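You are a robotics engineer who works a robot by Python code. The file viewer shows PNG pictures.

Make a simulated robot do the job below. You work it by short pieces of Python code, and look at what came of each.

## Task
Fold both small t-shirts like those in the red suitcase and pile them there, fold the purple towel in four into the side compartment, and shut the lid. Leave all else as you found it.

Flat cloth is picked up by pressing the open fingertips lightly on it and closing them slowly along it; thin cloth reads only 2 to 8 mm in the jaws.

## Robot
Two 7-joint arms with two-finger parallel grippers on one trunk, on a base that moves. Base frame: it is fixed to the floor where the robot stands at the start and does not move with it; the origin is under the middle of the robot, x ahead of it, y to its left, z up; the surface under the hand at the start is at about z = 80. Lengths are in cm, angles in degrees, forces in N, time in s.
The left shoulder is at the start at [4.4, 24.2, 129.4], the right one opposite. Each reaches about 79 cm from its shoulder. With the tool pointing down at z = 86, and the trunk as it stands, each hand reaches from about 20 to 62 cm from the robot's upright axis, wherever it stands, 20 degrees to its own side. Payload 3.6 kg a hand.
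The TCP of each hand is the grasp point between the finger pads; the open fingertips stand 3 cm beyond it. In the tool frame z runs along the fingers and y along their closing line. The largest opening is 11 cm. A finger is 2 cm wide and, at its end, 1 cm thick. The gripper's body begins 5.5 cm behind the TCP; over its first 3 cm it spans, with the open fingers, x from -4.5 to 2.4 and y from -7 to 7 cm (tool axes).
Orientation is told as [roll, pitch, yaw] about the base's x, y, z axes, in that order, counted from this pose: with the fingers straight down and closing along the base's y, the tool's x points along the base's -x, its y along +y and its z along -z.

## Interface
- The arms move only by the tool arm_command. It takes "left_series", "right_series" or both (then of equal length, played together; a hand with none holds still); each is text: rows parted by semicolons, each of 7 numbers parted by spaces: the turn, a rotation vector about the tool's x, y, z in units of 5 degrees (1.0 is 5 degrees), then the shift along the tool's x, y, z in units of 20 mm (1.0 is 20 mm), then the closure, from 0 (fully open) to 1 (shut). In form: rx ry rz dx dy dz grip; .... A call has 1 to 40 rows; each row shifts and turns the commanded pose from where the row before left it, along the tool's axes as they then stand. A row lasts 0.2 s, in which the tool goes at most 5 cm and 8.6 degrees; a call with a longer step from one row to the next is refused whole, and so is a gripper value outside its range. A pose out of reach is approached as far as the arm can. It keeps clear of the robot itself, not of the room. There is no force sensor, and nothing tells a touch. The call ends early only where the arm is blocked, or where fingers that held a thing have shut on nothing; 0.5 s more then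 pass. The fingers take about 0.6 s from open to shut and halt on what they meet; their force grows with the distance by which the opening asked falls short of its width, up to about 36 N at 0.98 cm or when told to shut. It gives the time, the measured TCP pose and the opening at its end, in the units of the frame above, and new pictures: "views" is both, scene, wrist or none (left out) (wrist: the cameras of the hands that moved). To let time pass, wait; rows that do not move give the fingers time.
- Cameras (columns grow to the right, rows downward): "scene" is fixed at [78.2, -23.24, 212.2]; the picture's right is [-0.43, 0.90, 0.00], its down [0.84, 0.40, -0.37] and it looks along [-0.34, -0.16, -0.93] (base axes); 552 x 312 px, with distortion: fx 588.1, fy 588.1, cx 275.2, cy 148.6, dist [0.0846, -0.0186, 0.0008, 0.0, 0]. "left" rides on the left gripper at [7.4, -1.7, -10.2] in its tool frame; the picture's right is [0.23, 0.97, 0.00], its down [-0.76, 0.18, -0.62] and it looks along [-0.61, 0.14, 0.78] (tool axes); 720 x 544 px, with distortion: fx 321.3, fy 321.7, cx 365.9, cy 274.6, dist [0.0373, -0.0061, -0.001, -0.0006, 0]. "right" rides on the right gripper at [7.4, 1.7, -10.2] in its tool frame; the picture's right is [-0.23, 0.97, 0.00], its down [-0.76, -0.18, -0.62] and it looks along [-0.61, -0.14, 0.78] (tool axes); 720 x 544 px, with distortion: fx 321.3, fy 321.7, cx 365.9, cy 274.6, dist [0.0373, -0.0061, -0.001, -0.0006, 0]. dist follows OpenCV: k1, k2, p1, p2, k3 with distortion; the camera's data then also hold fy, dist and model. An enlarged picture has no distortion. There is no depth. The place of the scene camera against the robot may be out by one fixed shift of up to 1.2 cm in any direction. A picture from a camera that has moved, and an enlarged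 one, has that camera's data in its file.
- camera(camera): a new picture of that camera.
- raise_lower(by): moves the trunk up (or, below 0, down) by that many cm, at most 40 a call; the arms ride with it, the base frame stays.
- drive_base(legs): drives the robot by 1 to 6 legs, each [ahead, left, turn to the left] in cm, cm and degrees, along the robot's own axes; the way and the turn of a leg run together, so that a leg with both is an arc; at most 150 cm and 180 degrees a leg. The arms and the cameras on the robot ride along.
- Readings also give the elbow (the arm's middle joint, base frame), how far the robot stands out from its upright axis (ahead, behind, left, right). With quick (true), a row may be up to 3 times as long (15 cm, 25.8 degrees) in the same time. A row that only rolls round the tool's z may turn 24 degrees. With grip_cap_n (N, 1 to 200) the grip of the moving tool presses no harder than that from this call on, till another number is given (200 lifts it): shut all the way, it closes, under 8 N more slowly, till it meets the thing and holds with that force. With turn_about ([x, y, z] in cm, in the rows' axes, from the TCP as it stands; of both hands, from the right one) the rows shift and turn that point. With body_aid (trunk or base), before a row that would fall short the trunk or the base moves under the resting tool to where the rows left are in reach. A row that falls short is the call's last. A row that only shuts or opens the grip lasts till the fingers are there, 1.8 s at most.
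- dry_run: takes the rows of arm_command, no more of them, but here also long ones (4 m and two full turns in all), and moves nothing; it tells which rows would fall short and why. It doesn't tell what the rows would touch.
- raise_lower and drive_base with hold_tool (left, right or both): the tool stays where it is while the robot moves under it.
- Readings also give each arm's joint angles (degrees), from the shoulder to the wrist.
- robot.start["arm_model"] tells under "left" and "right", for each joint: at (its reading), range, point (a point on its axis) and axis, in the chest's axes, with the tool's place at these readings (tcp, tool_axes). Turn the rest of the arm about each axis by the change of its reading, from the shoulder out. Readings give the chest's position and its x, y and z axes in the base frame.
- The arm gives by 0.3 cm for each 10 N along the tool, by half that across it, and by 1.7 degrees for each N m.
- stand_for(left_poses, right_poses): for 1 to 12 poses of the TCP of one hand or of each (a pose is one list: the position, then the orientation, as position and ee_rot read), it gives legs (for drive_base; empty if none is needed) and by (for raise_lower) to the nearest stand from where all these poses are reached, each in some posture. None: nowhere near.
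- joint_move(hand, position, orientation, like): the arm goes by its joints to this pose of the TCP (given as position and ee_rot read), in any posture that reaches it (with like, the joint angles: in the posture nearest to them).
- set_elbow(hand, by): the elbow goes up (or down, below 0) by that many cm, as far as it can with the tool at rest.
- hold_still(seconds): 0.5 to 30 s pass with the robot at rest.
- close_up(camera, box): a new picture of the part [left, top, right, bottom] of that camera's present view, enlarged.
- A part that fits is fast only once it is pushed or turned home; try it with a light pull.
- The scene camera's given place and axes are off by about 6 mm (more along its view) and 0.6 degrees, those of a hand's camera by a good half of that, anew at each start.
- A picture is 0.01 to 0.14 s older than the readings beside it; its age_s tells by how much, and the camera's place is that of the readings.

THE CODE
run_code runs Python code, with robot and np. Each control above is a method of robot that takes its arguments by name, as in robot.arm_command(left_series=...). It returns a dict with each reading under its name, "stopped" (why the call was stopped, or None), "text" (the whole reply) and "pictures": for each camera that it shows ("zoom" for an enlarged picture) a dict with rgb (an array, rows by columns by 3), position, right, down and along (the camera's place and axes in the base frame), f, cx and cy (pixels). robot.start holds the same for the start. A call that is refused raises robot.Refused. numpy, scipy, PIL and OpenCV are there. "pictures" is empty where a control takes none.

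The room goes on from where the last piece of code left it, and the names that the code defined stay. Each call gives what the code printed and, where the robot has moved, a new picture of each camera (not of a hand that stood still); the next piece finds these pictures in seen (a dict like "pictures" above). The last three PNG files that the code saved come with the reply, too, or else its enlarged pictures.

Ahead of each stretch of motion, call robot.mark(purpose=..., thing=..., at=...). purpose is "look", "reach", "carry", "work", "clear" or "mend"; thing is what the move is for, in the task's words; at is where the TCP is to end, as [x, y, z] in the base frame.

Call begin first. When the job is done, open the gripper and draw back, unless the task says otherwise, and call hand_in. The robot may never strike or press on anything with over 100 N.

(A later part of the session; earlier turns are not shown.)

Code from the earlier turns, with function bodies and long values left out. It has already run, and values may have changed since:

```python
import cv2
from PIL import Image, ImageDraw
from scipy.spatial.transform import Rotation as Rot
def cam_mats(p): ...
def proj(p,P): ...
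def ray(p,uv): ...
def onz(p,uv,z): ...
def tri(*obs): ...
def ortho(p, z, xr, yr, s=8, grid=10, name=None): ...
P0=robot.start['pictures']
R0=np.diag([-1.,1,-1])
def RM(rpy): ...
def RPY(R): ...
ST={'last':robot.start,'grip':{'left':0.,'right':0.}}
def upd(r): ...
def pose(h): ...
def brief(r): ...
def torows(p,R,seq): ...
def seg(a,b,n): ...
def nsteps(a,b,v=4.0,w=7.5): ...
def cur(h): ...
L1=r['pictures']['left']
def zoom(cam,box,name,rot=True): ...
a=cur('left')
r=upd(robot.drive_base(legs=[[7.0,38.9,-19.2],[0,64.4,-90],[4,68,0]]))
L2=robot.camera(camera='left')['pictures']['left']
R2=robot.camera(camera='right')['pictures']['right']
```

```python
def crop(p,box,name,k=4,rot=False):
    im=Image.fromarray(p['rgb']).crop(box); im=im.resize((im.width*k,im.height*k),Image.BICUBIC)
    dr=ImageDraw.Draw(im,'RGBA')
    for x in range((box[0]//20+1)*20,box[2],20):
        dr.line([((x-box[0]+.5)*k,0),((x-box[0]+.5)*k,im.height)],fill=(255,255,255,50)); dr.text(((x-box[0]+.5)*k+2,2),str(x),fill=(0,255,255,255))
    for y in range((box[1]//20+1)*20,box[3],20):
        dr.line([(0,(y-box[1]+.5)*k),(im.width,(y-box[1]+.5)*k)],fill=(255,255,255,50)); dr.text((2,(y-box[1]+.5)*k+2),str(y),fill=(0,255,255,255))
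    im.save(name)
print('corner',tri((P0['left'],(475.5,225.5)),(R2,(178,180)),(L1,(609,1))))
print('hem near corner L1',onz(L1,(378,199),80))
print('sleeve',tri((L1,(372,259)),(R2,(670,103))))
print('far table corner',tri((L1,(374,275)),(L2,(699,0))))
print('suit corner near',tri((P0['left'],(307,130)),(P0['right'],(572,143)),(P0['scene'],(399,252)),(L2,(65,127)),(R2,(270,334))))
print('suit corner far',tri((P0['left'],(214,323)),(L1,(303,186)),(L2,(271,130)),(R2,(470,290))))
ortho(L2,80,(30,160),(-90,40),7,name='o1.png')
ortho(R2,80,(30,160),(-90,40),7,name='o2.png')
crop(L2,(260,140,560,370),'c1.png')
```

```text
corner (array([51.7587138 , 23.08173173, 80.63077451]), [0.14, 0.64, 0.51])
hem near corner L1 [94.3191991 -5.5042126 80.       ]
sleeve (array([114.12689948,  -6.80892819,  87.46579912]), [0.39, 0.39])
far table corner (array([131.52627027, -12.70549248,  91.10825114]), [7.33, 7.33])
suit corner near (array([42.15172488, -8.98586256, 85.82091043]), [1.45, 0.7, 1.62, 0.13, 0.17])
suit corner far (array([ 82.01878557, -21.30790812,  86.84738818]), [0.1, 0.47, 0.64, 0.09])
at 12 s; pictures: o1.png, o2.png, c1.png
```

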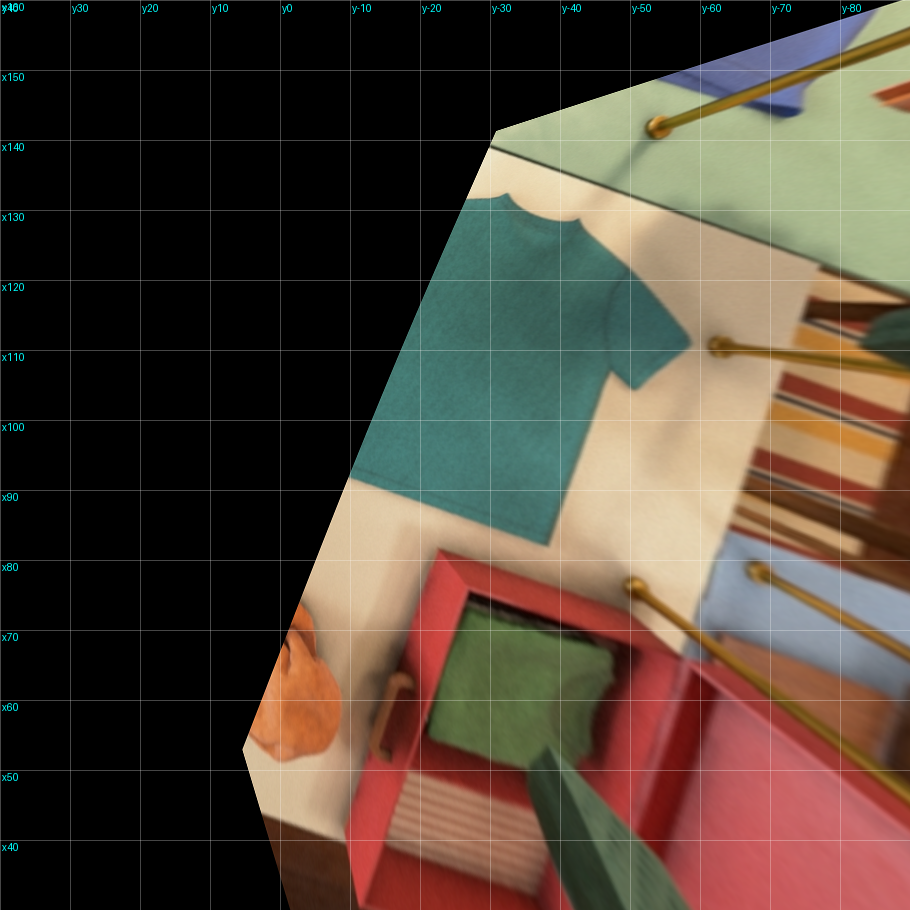

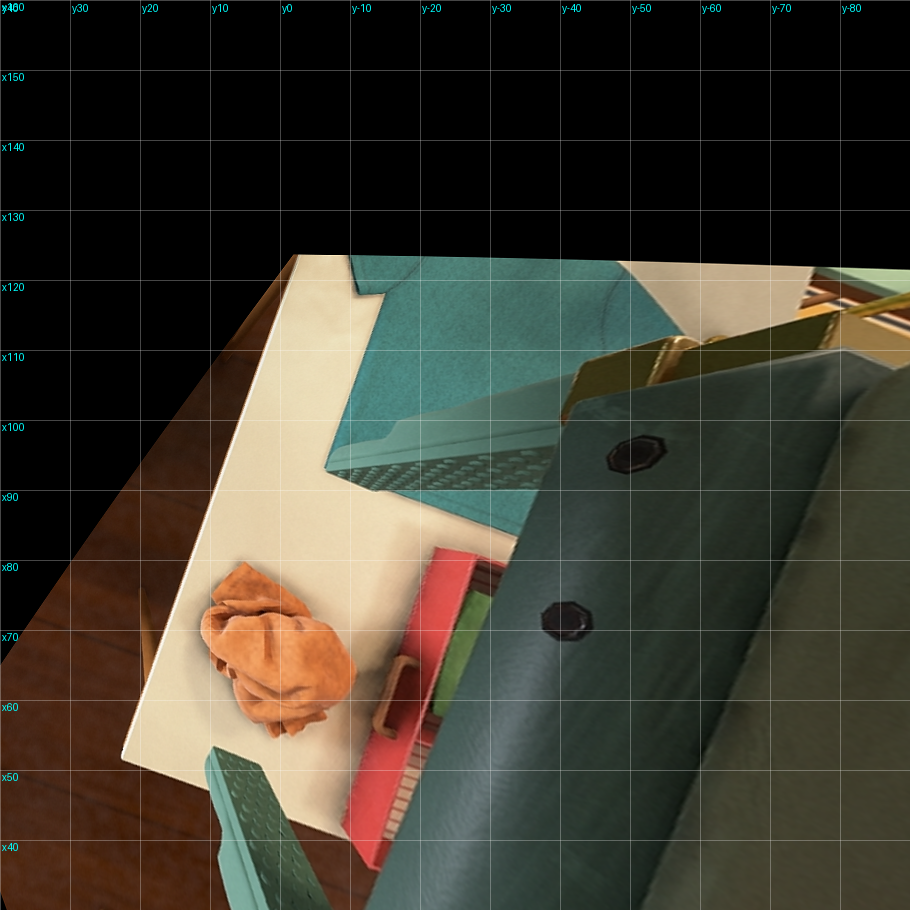

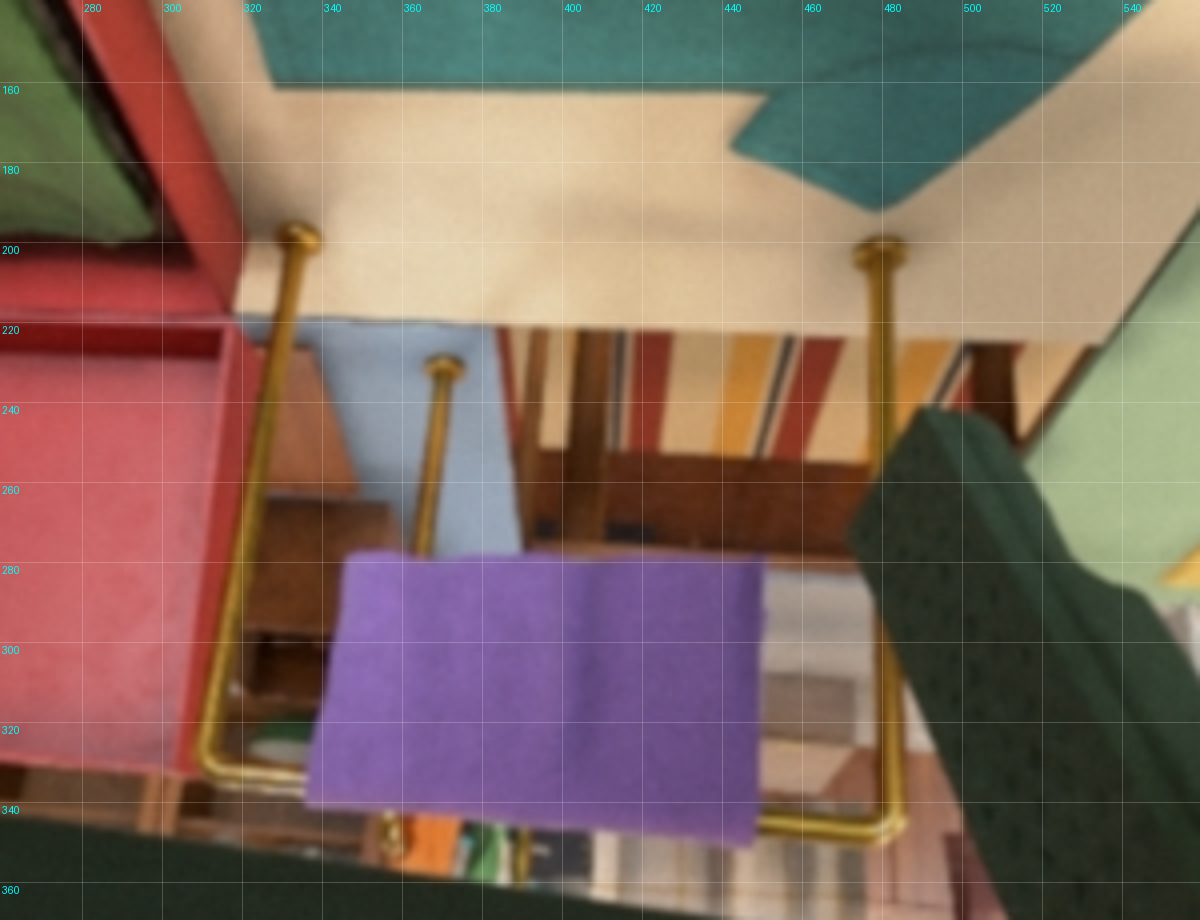

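```python
TH=-109.3; C0=np.array([51.7,22.9,0]); RW=Rot.from_euler('z',TH,degrees=True).as_matrix()
def toW(p): return (np.array(p,float)-C0)@RW
def toB(p): return np.array(p,float)@RW.T+C0
def camW(p):
    q=dict(p); q['position']=toW(p['position'])
    for k in('right','down','along'): q[k]=np.array(p[k])@RW
    return q
def poseW(h):
    p,R=pose(h); return toW(p),RW.T@R
def cur(h):
    p,R=poseW(h); return (p,R,ST['grip'][h])
def brief(r):
    print('t',r.get('t'),'stopped',r.get('stopped'))
    for h in('left','right'):
        print(' ',h,toW(r[h+'_position']).round(2),RPY(RW.T@RM(r[h+'_ee_rot'])).round(1),'w',r[h+'_grip_width'],'elb',toW(r[h+'_elbow']).round(0),'q',r[h+'_joint angles'])
    b=r['robot x, y, heading']
    print('  base',toW([b[0],b[1],0])[:2].round(1),round(b[2]-TH,1),'chest',toW(r['chest position']).round(1),'lean',round(np.degrees(np.arcsin(-r['chest axes'][0][2])),1),'out',r['stands out'],'trunk',r['trunk travel left (down, up)'])
    ex=[l for l in r['text'].split('\n') if not any(l.startswith(k) for k in('t:','left_','right_','trunk travel','robot x','stands out','chest'))]
    if ex: print('  >>',ex)
brief(ST['last'])
S0,Lw0,Rw0,Lw1,Lw2,Rw2=[camW(p) for p in(P0['scene'],P0['left'],P0['right'],L1,L2,R2)]
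ortho(Lw2,80.3,(-5,75),(-5,105),10,grid=5,name='o1.png')
ortho(Lw1,80.3,(-5,75),(-5,105),10,grid=5,name='o2.png')
ortho(Rw2,80.3,(-5,75),(-5,105),10,grid=5,name='o3.png')
print('posts',onz(Lw2,[(334,199),(480,203)],80.3))
```

```text
t 11.9 stopped None
  left [  4.3   67.35 124.01] [ -0.  -29.8 -18. ] w 11.01 elb [ -0.  99. 145.] q [124.8, 17.8, -94.9, 123.1, 115.2, -93.5, 120.4]
  right [ -4.27  33.47 121.36] [ 0.  -0.2 -2.9] w 11.01 elb [-26.  14. 136.] q [158.1, 78.9, -134.1, 132.3, 151.4, -120.1, 91.2]
  base [-32.8  69.4] -2.7 chest [-30.1  69.1 129.5] lean 3.9 out [41.0, 28.0, 37.0, 62.0] trunk [-40.8, 35.5]
  >> ['cut short: leg 2']
posts [[60.91647993 47.34069328 80.3       ]
 [61.07769732 83.87223694 80.3       ]]
at 12 s; pictures: o1.png, o2.png, o3.png
```

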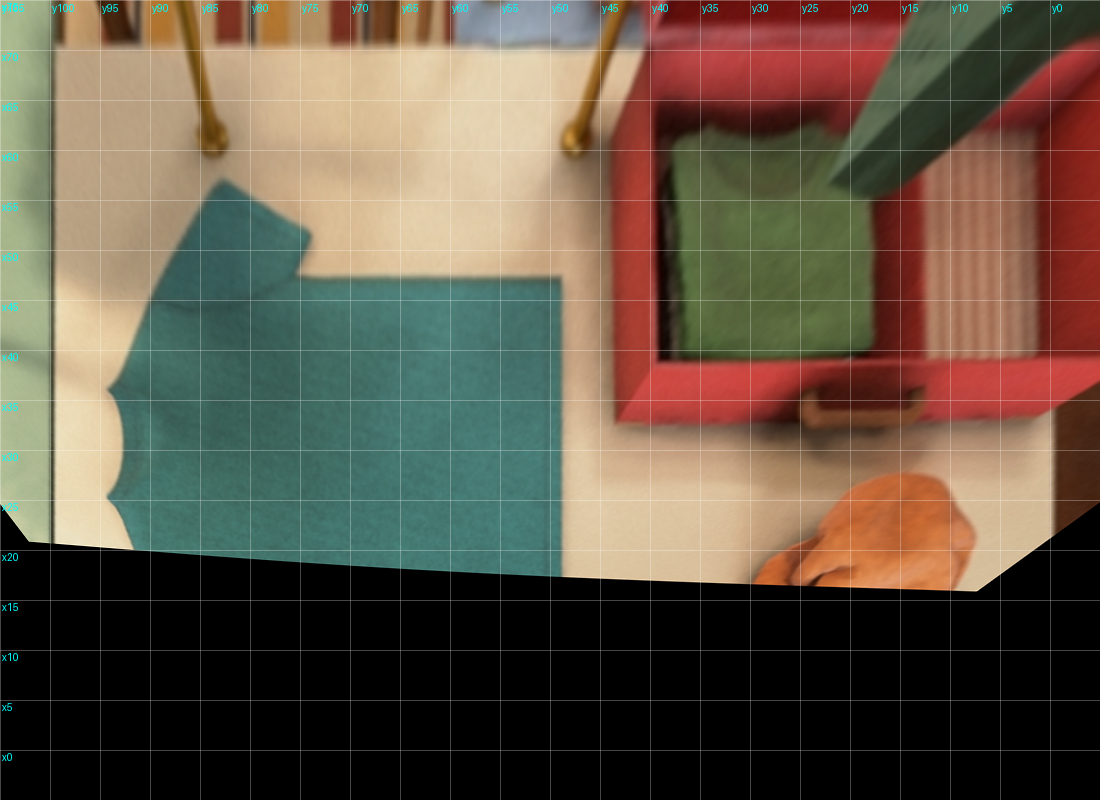

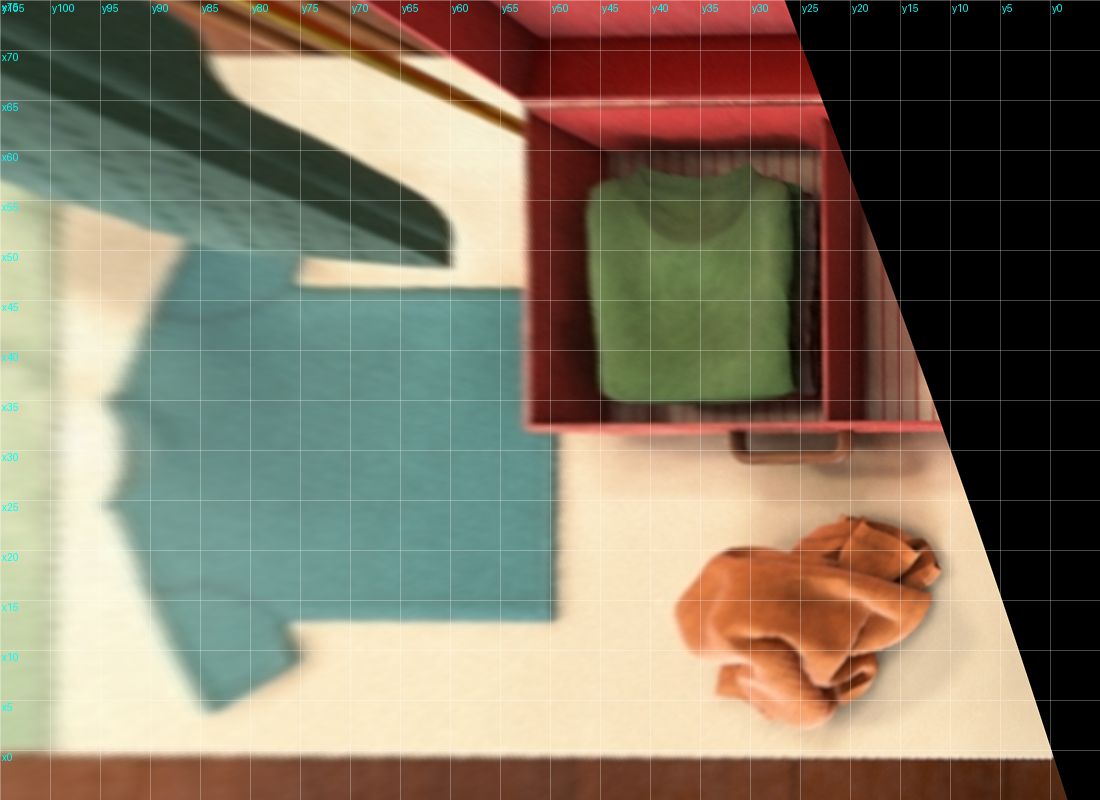

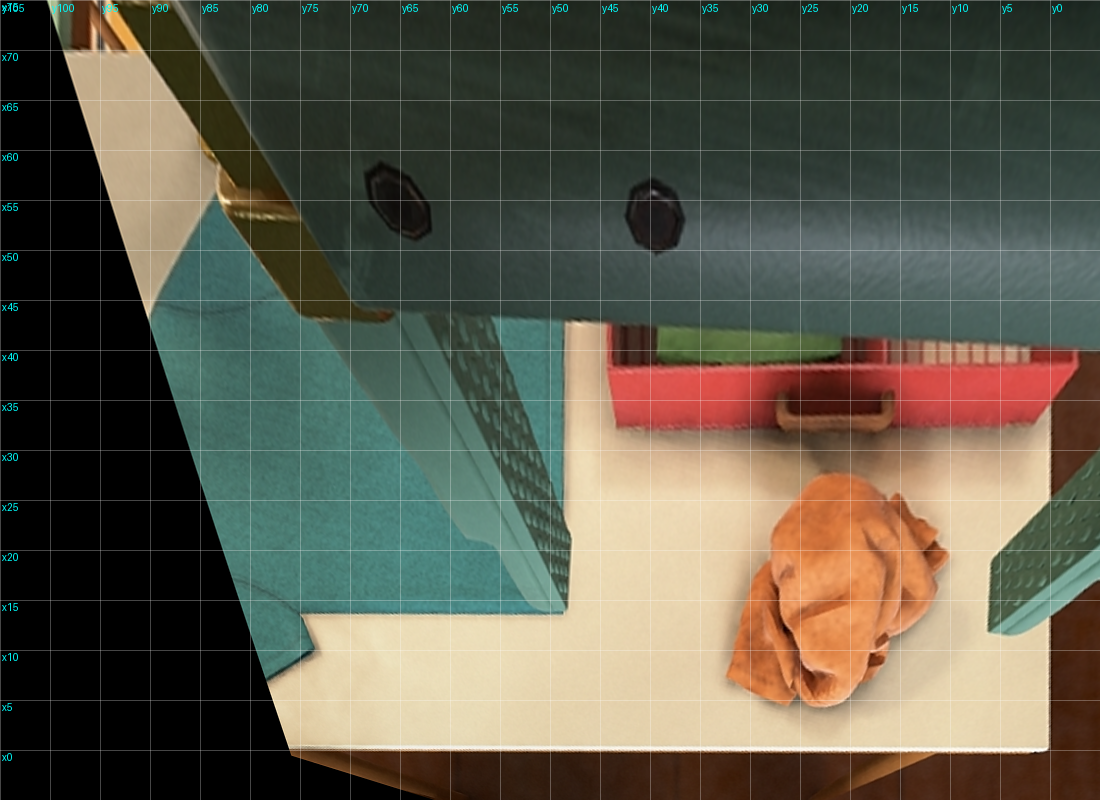

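```python
p=P0['scene']; k=5; box=(330,0,552,290)
im=Image.fromarray(p['rgb']).crop(box); im=im.resize((im.width*k,im.height*k),Image.BICUBIC); dr=ImageDraw.Draw(im,'RGBA')
for z in range(0,140,10):
    uv=(proj(p,[0,-0.3,z])[0]+.5-box[:2])*k
    dr.ellipse([uv[0]-3,uv[1]-3,uv[0]+3,uv[1]+3],fill=(255,0,0)); dr.text((uv[0]+5,uv[1]),str(z),fill=(255,255,0))
for z,rad,c in[(10,26,(255,0,0,150)),(40,18,(0,0,255,150)),(60,14,(255,255,0,150)),(80,10,(255,0,255,150))]:
    t=np.linspace(0,2*np.pi,60); uv=(proj(p,np.c_[rad*np.cos(t),rad*np.sin(t)-.3,np.full(60,z)])+.5-box[:2])*k
    dr.line([tuple(x) for x in uv],fill=c)
im.save('c1.png')
```

```text
at 12 s; pictures: c1.png
```

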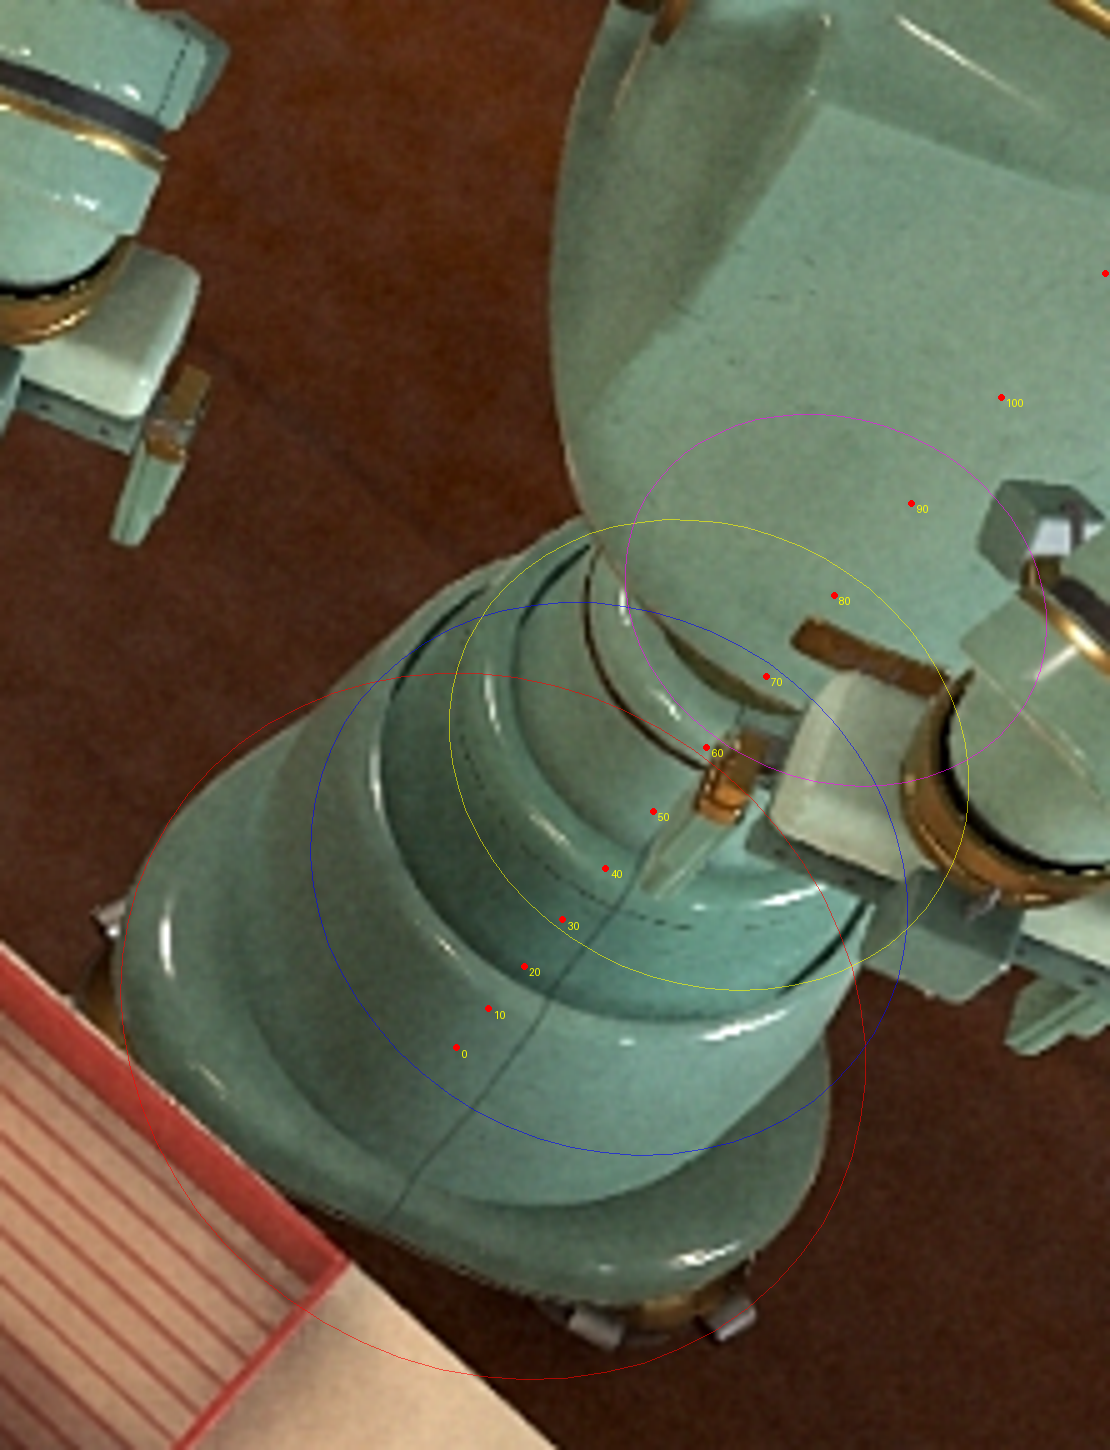

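```python
import time,re
a=cur('left'); t0=time.time()
for (z,pit,xs) in [(83,0,(28,31,34,37,40,43,46,49,52)),(83,-30,(40,44,48,52,56,60,64)),(115,-90,(48,52,56,60,64,68,72))]:
  for x in xs:
    b=(np.array([x,92,z*1.]),RM([0,pit,0]),0)
    r=robot.dry_run(left_series=torows(a[0],a[1],[b])); 
    m=re.findall(r'short by [\d.]+ cm|trunk moved by [-\d.]+|base [-\d.]+ cm ahead',r['text'])
    print(z,pit,'dist',round(x+32.8),m if m else r['text'][:80])
print(time.time()-t0); print(r)
```

```text
83 0 dist 61 ['short by 1.2 cm', 'trunk moved by -10.0']
83 0 dist 64 ['short by 4.2 cm', 'trunk moved by -15.0']
83 0 dist 67 ['short by 7.1 cm', 'trunk moved by -20.0']
83 0 dist 70 ['short by 10.0 cm', 'trunk moved by -25.0']
83 0 dist 73 ['short by 13.0 cm', 'trunk moved by -35.0']
83 0 dist 76 ['short by 15.9 cm', 'trunk moved by -30.0']
83 0 dist 79 ['short by 18.8 cm', 'trunk moved by -40.0']
83 0 dist 82 ['short by 21.7 cm', 'base 10.0 cm ahead', 'trunk moved by -30.0']
83 0 dist 85 ['short by 24.6 cm', 'base 20.0 cm ahead', 'trunk moved by -15.0']
83 -30 dist 73 ['short by 5.3 cm', 'trunk moved by -15.0']
83 -30 dist 77 ['short by 9.6 cm', 'trunk moved by -20.0']
83 -30 dist 81 ['short by 13.7 cm', 'trunk moved by -30.0']
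83 -30 dist 85 ['short by 18.0 cm', 'trunk moved by -40.0']
83 -30 dist 89 ['short by 22.0 cm', 'trunk moved by -40.0']
83 -30 dist 93 ['short by 26.2 cm', 'base 20.0 cm ahead', 'trunk moved by -15.0']
83 -30 dist 97 ['short by 30.2 cm', 'base 20.0 cm ahead', 'trunk moved by -30.0']
115 -90 dist 81 every row is in reach
115 -90 dist 85 ['short by 1.7 cm', 'trunk moved by -15.0']
115 -90 dist 89 ['short by 5.6 cm', 'trunk moved by -15.0']
115 -90 dist 93 ['short by 9.9 cm', 'trunk moved by -30.0']
115 -90 dist 97 ['short by 14.1 cm', 'base 10.0 cm ahead', 'trunk moved by -30.0']
115 -90 dist 101 ['short by 18.5 cm', 'base 20.0 cm ahead', 'trunk moved by -15.0']
115 -90 dist 105 ['short by 23.0 cm', 'base 20.0 cm ahead', 'trunk moved by -15.0']
4.000062465667725
{'stopped': None, 'text': 'left hand would fall short: row 1 (row 1: the arm is stretched; short by 23.0 cm and 20.0 degrees; no clear posture reaches the last pose from here; it does with the base 20.0 cm ahead and 0.0 to the left and the trunk moved by -15.0; with body_aid the robot looks for a place from which the rows are in reach)', 'left hand would fall short': 'row 1 (row 1: the arm is stretched; short by 23.0 cm and 20.0 degrees; no clear posture reaches the last pose from here; it does with the base 20.0 cm ahead and 0.0 to the left and the trunk moved by -15.0; with body_aid the robot looks for a place from which the rows are in reach)', 'pictures': {}}
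at 12 s; pictures: scene
```

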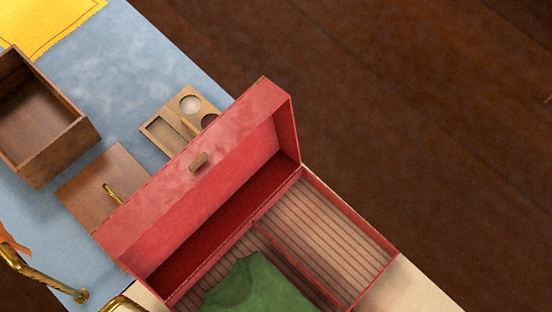

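```python
def mark(purpose,thing,atW): robot.mark(purpose=purpose,thing=thing,at=[float(v) for v in toB(atW)])
mark('reach','teal small t-shirt',[4,67,102])
r=upd(robot.raise_lower(by=-22)); brief(r); print(r['chest axes'])
```

```text
t 15.1 stopped None
  left [  4.3   67.29 102.09] [  0.  -29.6 -18.1] w 11.01 elb [  0.  96. 131.] q [156.6, 13.2, -102.0, 132.4, 120.1, -75.5, 124.0]
  right [-2.47 33.34 97.87] [-0.2  3.7 -2.9] w 11.01 elb [-20.  13. 109.] q [133.2, 88.1, -93.1, 140.6, 164.2, -136.1, 106.8]
  base [-32.8  69.4] -2.8 chest [-23.   68.7 107.4] lean 15.4 out [41.0, 28.0, 35.0, 62.0] trunk [-18.8, 57.5]
  >> ['the right hand was carried 1.8 cm aside']
[[-0.365, -0.8921, -0.2662], [0.9255, -0.3787, 0.0001], [-0.1009, -0.2464, 0.9639]]
at 15 s; pictures: scene, right, left
```

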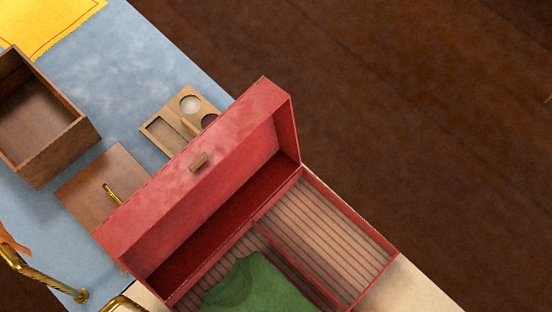

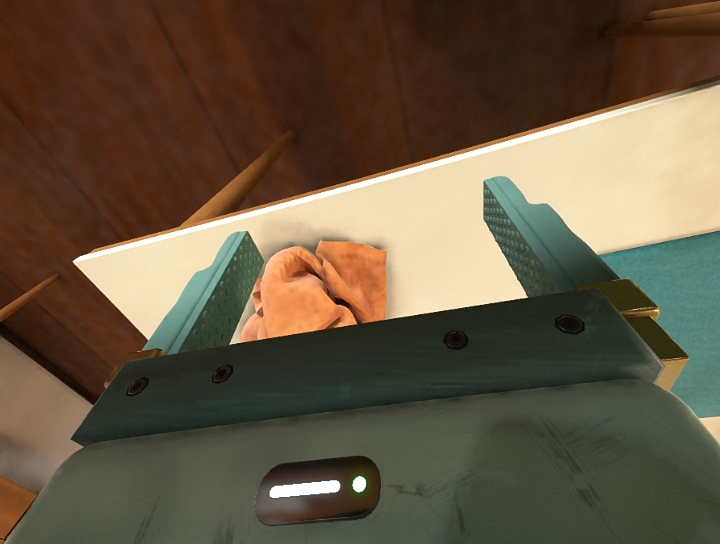

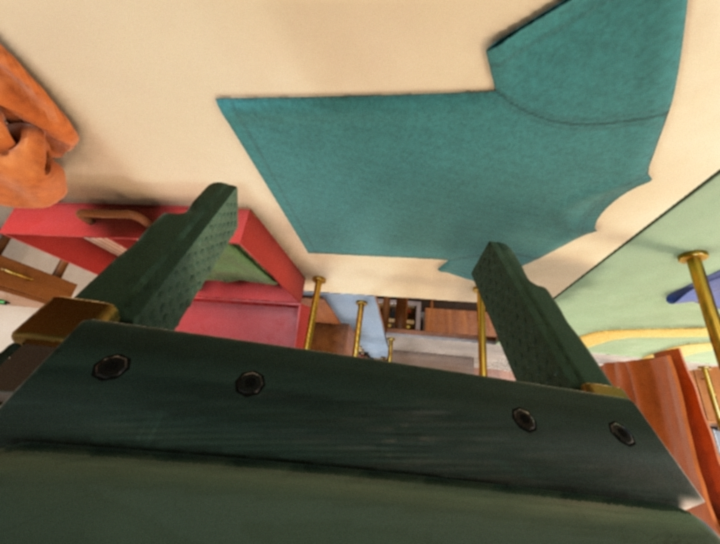

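```python
Lw3=camW(seen['left']); Rw3=camW(seen['right'])
def sub(p,uv,w=4):
    g=cv2.cvtColor(p['rgb'],cv2.COLOR_RGB2GRAY); c=np.array([[uv]],np.float32)
    return cv2.cornerSubPix(g,c,(w,w),(-1,-1),(3,40,0.01))[0,0]
print('hem far',tri((Lw3,sub(Lw3,(308,252))),(Lw2,sub(Lw2,(328,161)))))
print('hem near',tri((Lw3,sub(Lw3,(217,99))),(Lw1,sub(Lw1,(378,199)))))
print('sleeve low',tri((Lw3,sub(Lw3,(487,50))),(Rw2,sub(Rw2,(669,103)))))
print('armpit',tri((Lw3,sub(Lw3,(495,90))),(Rw2,sub(Rw2,(672,126)))))
print('neck',tri((Lw3,sub(Lw3,(650,180))),(Lw2,sub(Lw2,(620,44)))),tri((Lw3,sub(Lw3,(597,230))),(Lw2,sub(Lw2,(579,114)))))
print('corner',tri((Rw3,sub(Rw3,(75,261))),(Rw2,sub(Rw2,(179,180)))))
ortho(Lw3,80.4,(-5,65),(35,105),12,grid=5,name='o1.png')
for yl,yr in[(-90,90),(90,-90),(0,0)]:
    for h,p,y in(('left',[7,81,83],yl),('right',[14.5,51.5,83],yr)):
        a=cur(h); b=(np.array(p,float),RM([0,0,y]),0); m=(b[0]+[0,0,10],b[1],0)
        s=seg(a,m,nsteps(a,m))+seg(m,b,3)
        print(h,y,robot.dry_run(**{h+'_series':torows(a[0],a[1],s)})['text'][:300])
```

```text
hem far (array([46.46364588, 48.97524445, 81.03237261]), [0.3, 0.3])
hem near (array([13.22736974, 48.81119767, 80.91556721]), [0.29, 0.29])
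sleeve low (array([10.50068857, 73.56653272, 80.0545185 ]), [0.19, 0.19])
armpit (array([13.51450687, 74.8677178 , 80.45153144]), [0.03, 0.03])
neck (array([25.29226202, 94.27504135, 80.38336716]), [0.12, 0.12]) (array([36.11666757, 94.16084967, 80.4033582 ]), [0.18, 0.18])
corner (array([ 0.2809587 , -0.37954214, 79.45281874]), [0.03, 0.03])
left -90 every row is in reach
right 90 every row is in reach
left 90 left hand would fall short: row 16, 17, 18 (row 16: joint 3, 7 at its end (1 is at the shoulder); short by 0.9 cm and 0.0 degrees; another posture of the arm reaches the last pose; with body_aid the robot looks for a place from which the rows are in reach)
right -90 every row is in reach
left 0 every row is in reach
right 0 every row is in reach
at 15 s; pictures: scene, o1.png
```

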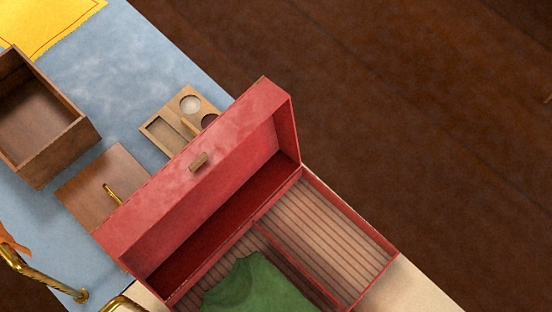

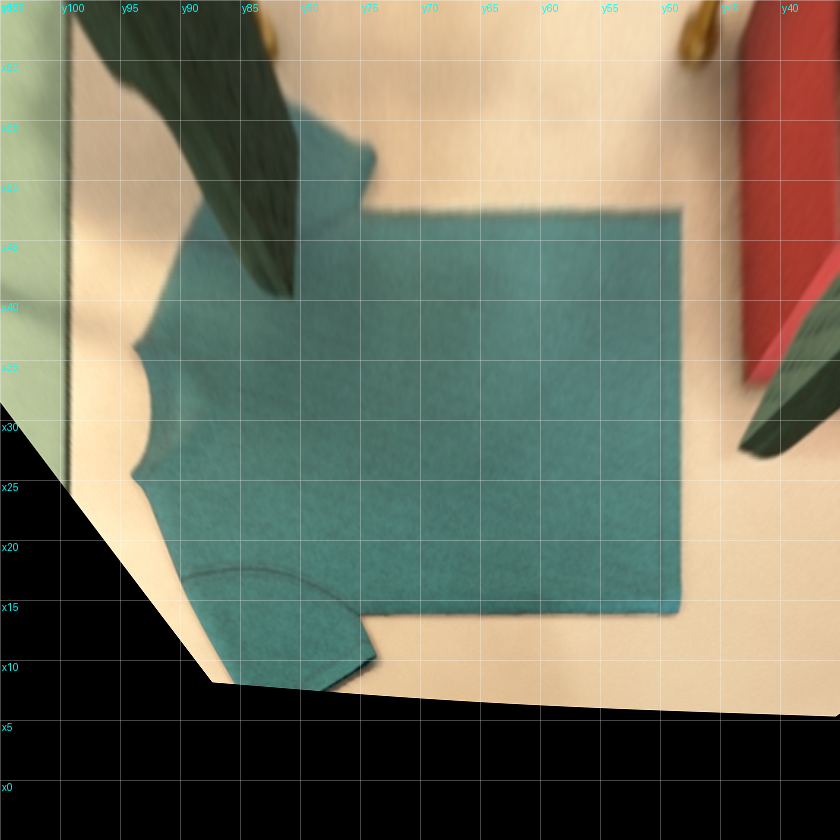

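```python
def OR(yaw,pitch=0,roll=0):
    # yaw about vertical first, then lean: pitch<0 fingers point +X, roll>0 fingers point +Y
    return Rot.from_euler('x',roll,degrees=True).as_matrix()@Rot.from_euler('y',pitch,degrees=True).as_matrix()@Rot.from_euler('z',yaw,degrees=True).as_matrix()@R0
def G(w): return 1-w/11.0
def K(tip,R,w):  # key from fingertip point
    return (np.array(tip,float)-3*R[:,2],R,G(w))
def tipof(k): return k[0]+3*k[1][:,2]
def tip(h): return tipof(cur(h))
def build(a,keys):
    s=[];prev=a
    for k,n in keys:
        m=nsteps(prev,k,4.6,8.2)
        if n is None: n=nsteps(prev,k)
        assert n>=m,('too fast',n,m)
        s+=seg(prev,k,n); prev=k
    return s
CMD={}
def go(left=None,right=None,dry=False,views=None,raw=False,fromcmd=False,**kw):
    S={};A={}
    for h,keys in(('left',left),('right',right)):
        if keys is None: continue
        A[h]=CMD[h] if fromcmd else cur(h)
        S[h]=list(keys) if raw else build(A[h],keys)
    n=max(len(s) for s in S.values())
    for h in S: S[h]+= [S[h][-1]]*(n-len(S[h]))
    args={h+'_series':torows(A[h][0],A[h][1],S[h]) for h in S}
    if dry:
        t=robot.dry_run(**args)['text']; print(n,'rows:',t); return t
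    if views: kw['views']=views
    r=upd(robot.arm_command(**args,**kw))
    for h in S: ST['grip'][h]=S[h][-1][2]; CMD[h]=S[h][-1]
    brief(r)
    for h in S: print('  ',h,'tip',tip(h).round(2),'err',(tip(h)-tipof(S[h][-1])).round(2))
    return r
def pic(c): return camW(robot.camera(camera=c)['pictures'][c])
kl=K([6.4,82,83.5],OR(-90),4.6); kr=K([14.7,51.5,83.5],OR(90),4.2)
ml=K([6.4,81,92],OR(-75),6); mr=K([12,49,93],OR(75),6)
mark('reach','teal small t-shirt',kl[0])
r=go(left=[(ml,10),(kl,4)],right=[(mr,10),(kr,4)],views='wrist')
```

```text
t 18.5 stopped None
  left [ 6.41 81.93 86.43] [  0.1  -0.2 -90. ] w 4.62 elb [  6. 111. 110.] q [114.7, 42.7, -103.3, 135.0, 118.9, -96.0, 33.6]
  right [14.66 51.57 86.42] [ 0.1  0.  90. ] w 4.16 elb [  2.  26. 102.] q [93.0, 39.2, -77.9, 113.7, 124.3, -120.8, 21.5]
  base [-32.8  69.4] -2.7 chest [-23.   68.7 107.5] lean 15.4 out [54.0, 28.0, 50.0, 48.0] trunk [-18.8, 57.5]
  >> ["left joints allow a turn about the tool's z of: [240.0, -160.0]", "right joints allow a turn about the tool's z of: [190.0, -220.0]"]
   left tip [ 6.42 81.92 83.43] err [ 0.02 -0.08 -0.07]
   right tip [14.65 51.57 83.42] err [-0.05  0.07 -0.08]
at 18 s; pictures: scene, right, left
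```

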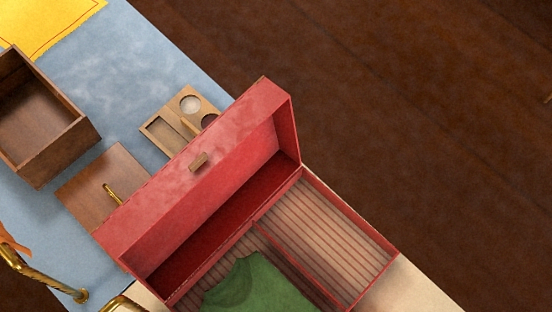

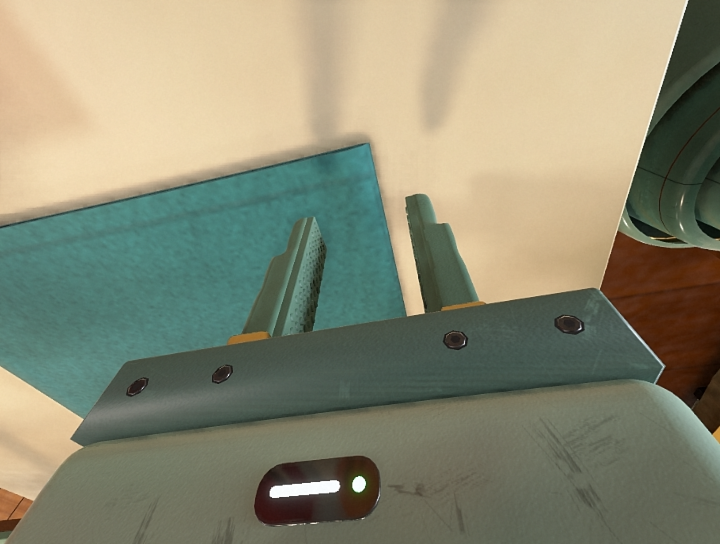

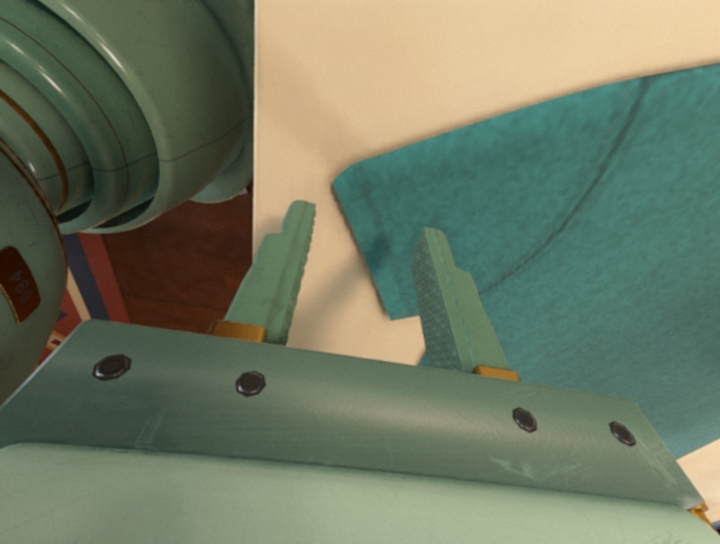

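```python
def fingers(k,w):
    t=tipof(k);R=k[1];out=[]
    for s in(1,-1):
        out.append([t+R[:,0]*a+R[:,1]*s*(w/2+b) for a,b in((1,0),(-1,0),(-1,1),(1,1),(1,0))])
    return np.array(out)
def overlay(p,polys,name,k=1.5,cols=None):
    im=Image.fromarray(p['rgb']); im=im.resize((int(im.width*k),int(im.height*k)),Image.BICUBIC); dr=ImageDraw.Draw(im)
    for i,P in enumerate(polys):
        uv=(proj(p,P)+.5)*k
        dr.line([tuple(x) for x in uv],fill=(cols[i] if cols else (255,0,0)),width=1)
    im.save(name)
Lw4=camW(seen['left']); Rw4=camW(seen['right'])
for h,p,n in(('left',Lw4,'c1.png'),('right',Rw4,'c2.png')):
    k=cur(h); f=fingers(k,ST['last'][h+'_grip_width']); f2=f.copy(); f2[:,:,2]=80.3
    overlay(p,[*f,*f2],n,cols=[(255,255,0)]*2+[(255,0,0)]*2)
print(tri((Rw4,sub(Rw4,(370,144))),(Lw3,sub(Lw3,(217,99)))), onz(Rw4,(370,144),80.4))
print(tri((Lw4,sub(Lw4,(389,320))),(Lw3,sub(Lw3,(487,50)))), onz(Lw4,[(389,320),(333,183)],80.4))
print(tri((Lw4,sub(Lw4,(389,320))),(Rw2,sub(Rw2,(669,103)))))
```

```text
(array([13.67975066, 48.78272957, 80.78826204]), [0.04, 0.04]) [13.75065292 49.00705118 80.4       ]
(array([10.1602258 , 73.51150828, 80.87044035]), [0.01, 0.01]) [[10.12525637 73.04683082 80.4       ]
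 [ 4.46823517 82.35365238 80.4       ]]
(array([10.21262201, 73.14423368, 80.46880807]), [0.07, 0.07])
at 18 s; pictures: c1.png, c2.png
```

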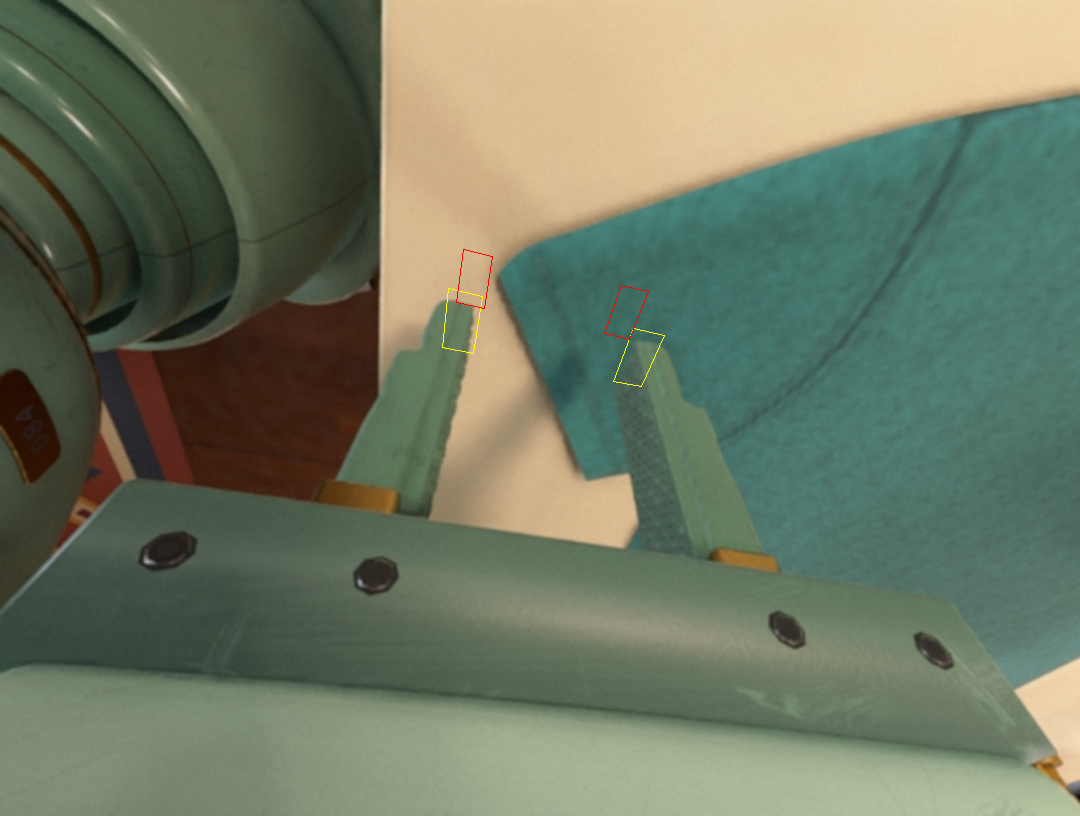

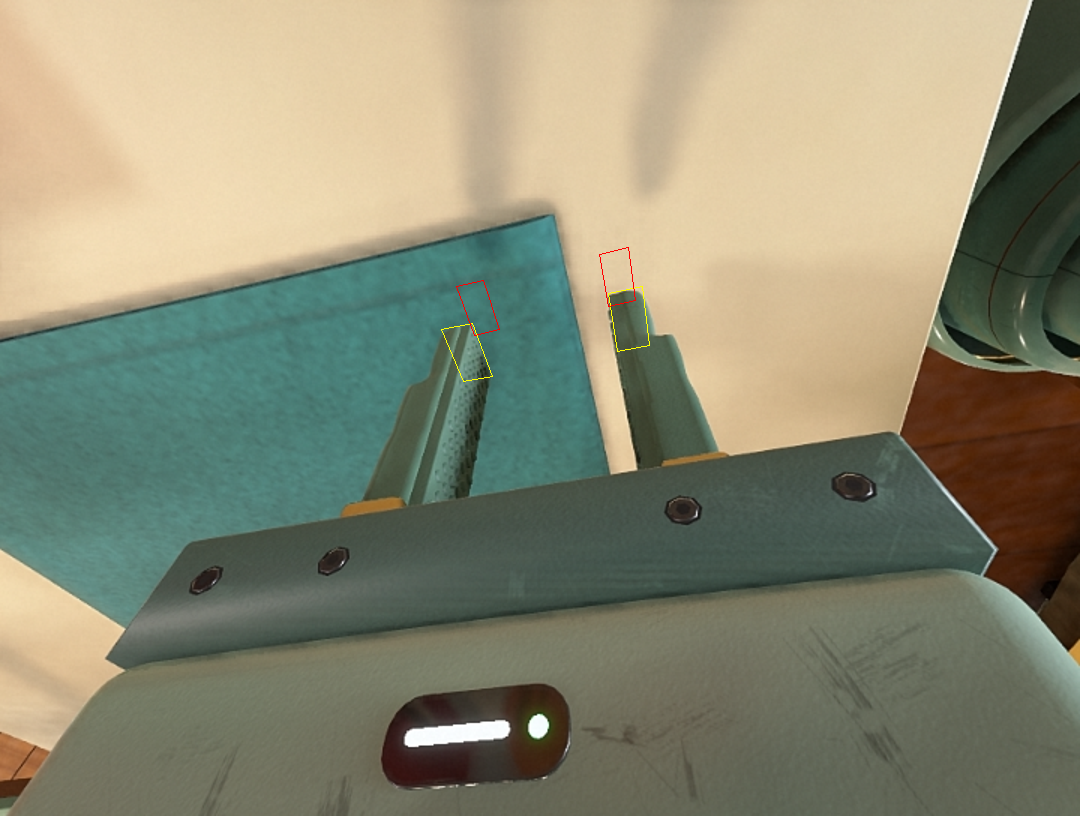

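```python
kl=K([6.9,81.6,80.05],OR(-90),4.6); kr=K([14.9,51.5,80.05],OR(90),4.2)
ml=K([6.9,81.6,81.0],OR(-90),4.6); mr=K([14.9,51.5,81.0],OR(90),4.2)
mark('reach','teal small t-shirt',kl[0])
r=go(left=[(ml,2),(kl,2)],right=[(mr,2),(kr,2)])
```

```text
t 19.8 stopped None
  left [ 6.92 81.72 83.08] [  0.2  -0.1 -89.9] w 4.62 elb [  6. 110. 108.] q [109.4, 41.6, -105.1, 133.0, 111.8, -94.3, 32.9]
  right [14.9  51.51 83.38] [-0.4 -0.3 90. ] w 4.16 elb [  2.  26. 100.] q [88.0, 39.2, -77.5, 112.8, 117.7, -118.1, 18.4]
  base [-32.8  69.4] -2.7 chest [-23.1  68.7 107.5] lean 15.4 out [54.0, 28.0, 50.0, 48.0] trunk [-18.8, 57.5]
  >> ["left joints allow a turn about the tool's z of: [240.0, -160.0]", "right joints allow a turn about the tool's z of: [180.0, -210.0]"]
   left tip [ 6.93 81.71 80.08] err [0.03 0.11 0.03]
   right tip [14.92 51.53 80.38] err [0.02 0.03 0.33]
at 20 s; pictures: scene, right, left
```

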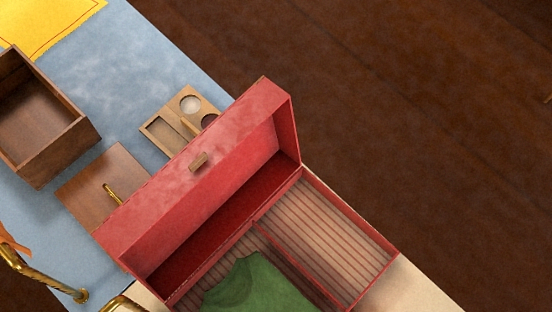

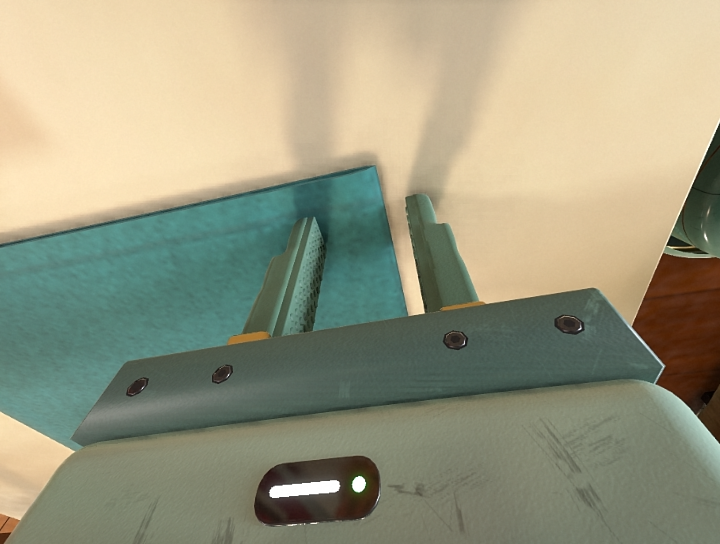

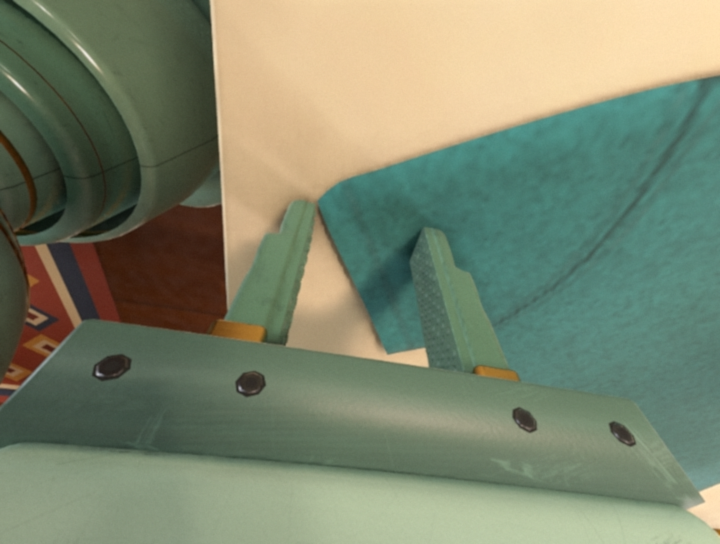

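```python
kl1=K([6.9,81.6,79.75],OR(-90),4.6); kl2=K([6.9,81.6,79.75],OR(-90),0); kr2=K([14.9,51.5,80.05],OR(90),0)
mark('work','teal small t-shirt',kl2[0])
r=go(left=[(kl1,1),(kl2,8),(kl2,1)],right=[(kr,1),(kr2,8),(kr2,1)],fromcmd=True)
```

```text
t 27.9 stopped stopped in row 8 (right hand): the held thing left the tool; the commanded pose is now the measured one
  left [ 6.95 81.68 83.1 ] [  0.7   0.  -90.2] w 0.61 elb [  6. 110. 108.] q [109.6, 41.5, -105.2, 133.3, 111.4, -94.4, 33.3]
  right [14.92 51.49 83.45] [-0.3 -0.5 89.9] w 0.54 elb [  2.  26. 100.] q [88.2, 39.3, -77.5, 112.9, 117.8, -117.8, 18.3]
  base [-32.8  69.4] -2.7 chest [-23.   68.7 107.4] lean 15.4 out [54.0, 28.0, 49.0, 48.0] trunk [-18.8, 57.5]
  >> ["left joints allow a turn about the tool's z of: [240.0, -150.0]", "right joints allow a turn about the tool's z of: [180.0, -210.0]", 'stopped in row 8 (right hand): the held thing left the tool; the commanded pose is now the measured one']
   left tip [ 6.99 81.68 80.1 ] err [0.09 0.08 0.35]
   right tip [14.94 51.51 80.45] err [0.04 0.01 0.4 ]
at 28 s; pictures: scene, right, left
```

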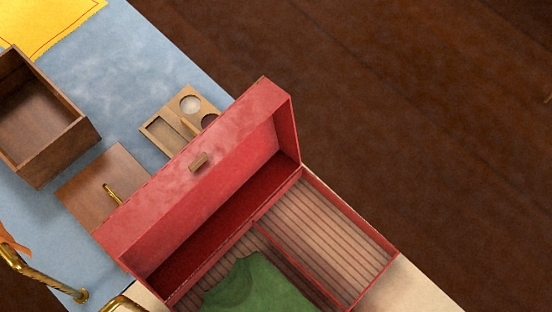

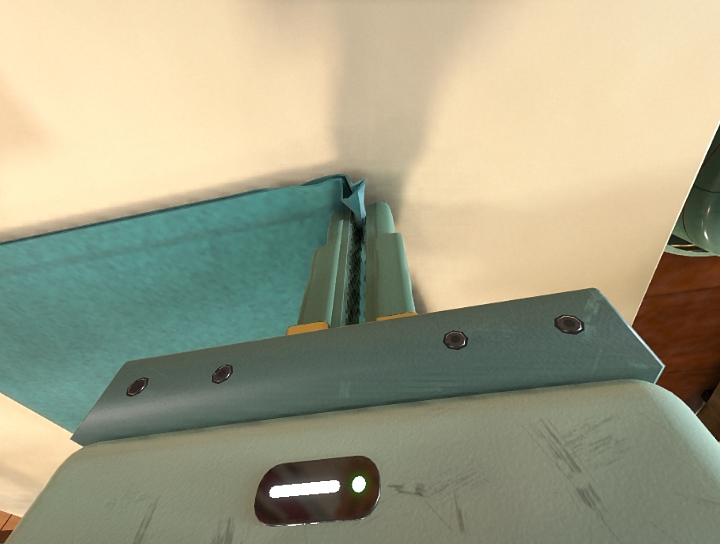

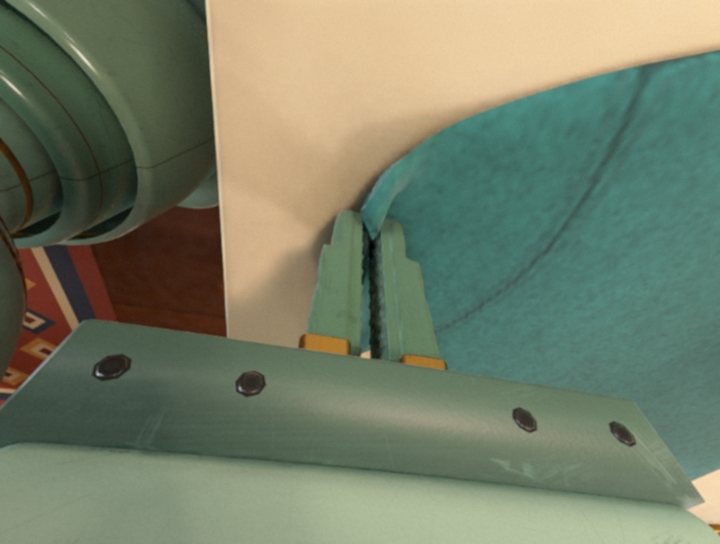

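```python
Lw5=camW(seen['left']); Rw5=camW(seen['right'])
def side(ims,name):
    W=sum(i.width for i in ims);H=max(i.height for i in ims);o=Image.new('RGB',(W,H));x=0
    for i in ims:o.paste(i,(x,0));x+=i.width
    o.save(name)
side([ortho(p,80.7,(-2,40),(60,100),14,grid=5) for p in(Lw4,Lw5)],'o1.png')
side([ortho(p,80.7,(5,55),(42,82),14,grid=5) for p in(Rw4,Rw5)],'o2.png')
```

```text
at 28 s; pictures: o1.png, o2.png
```

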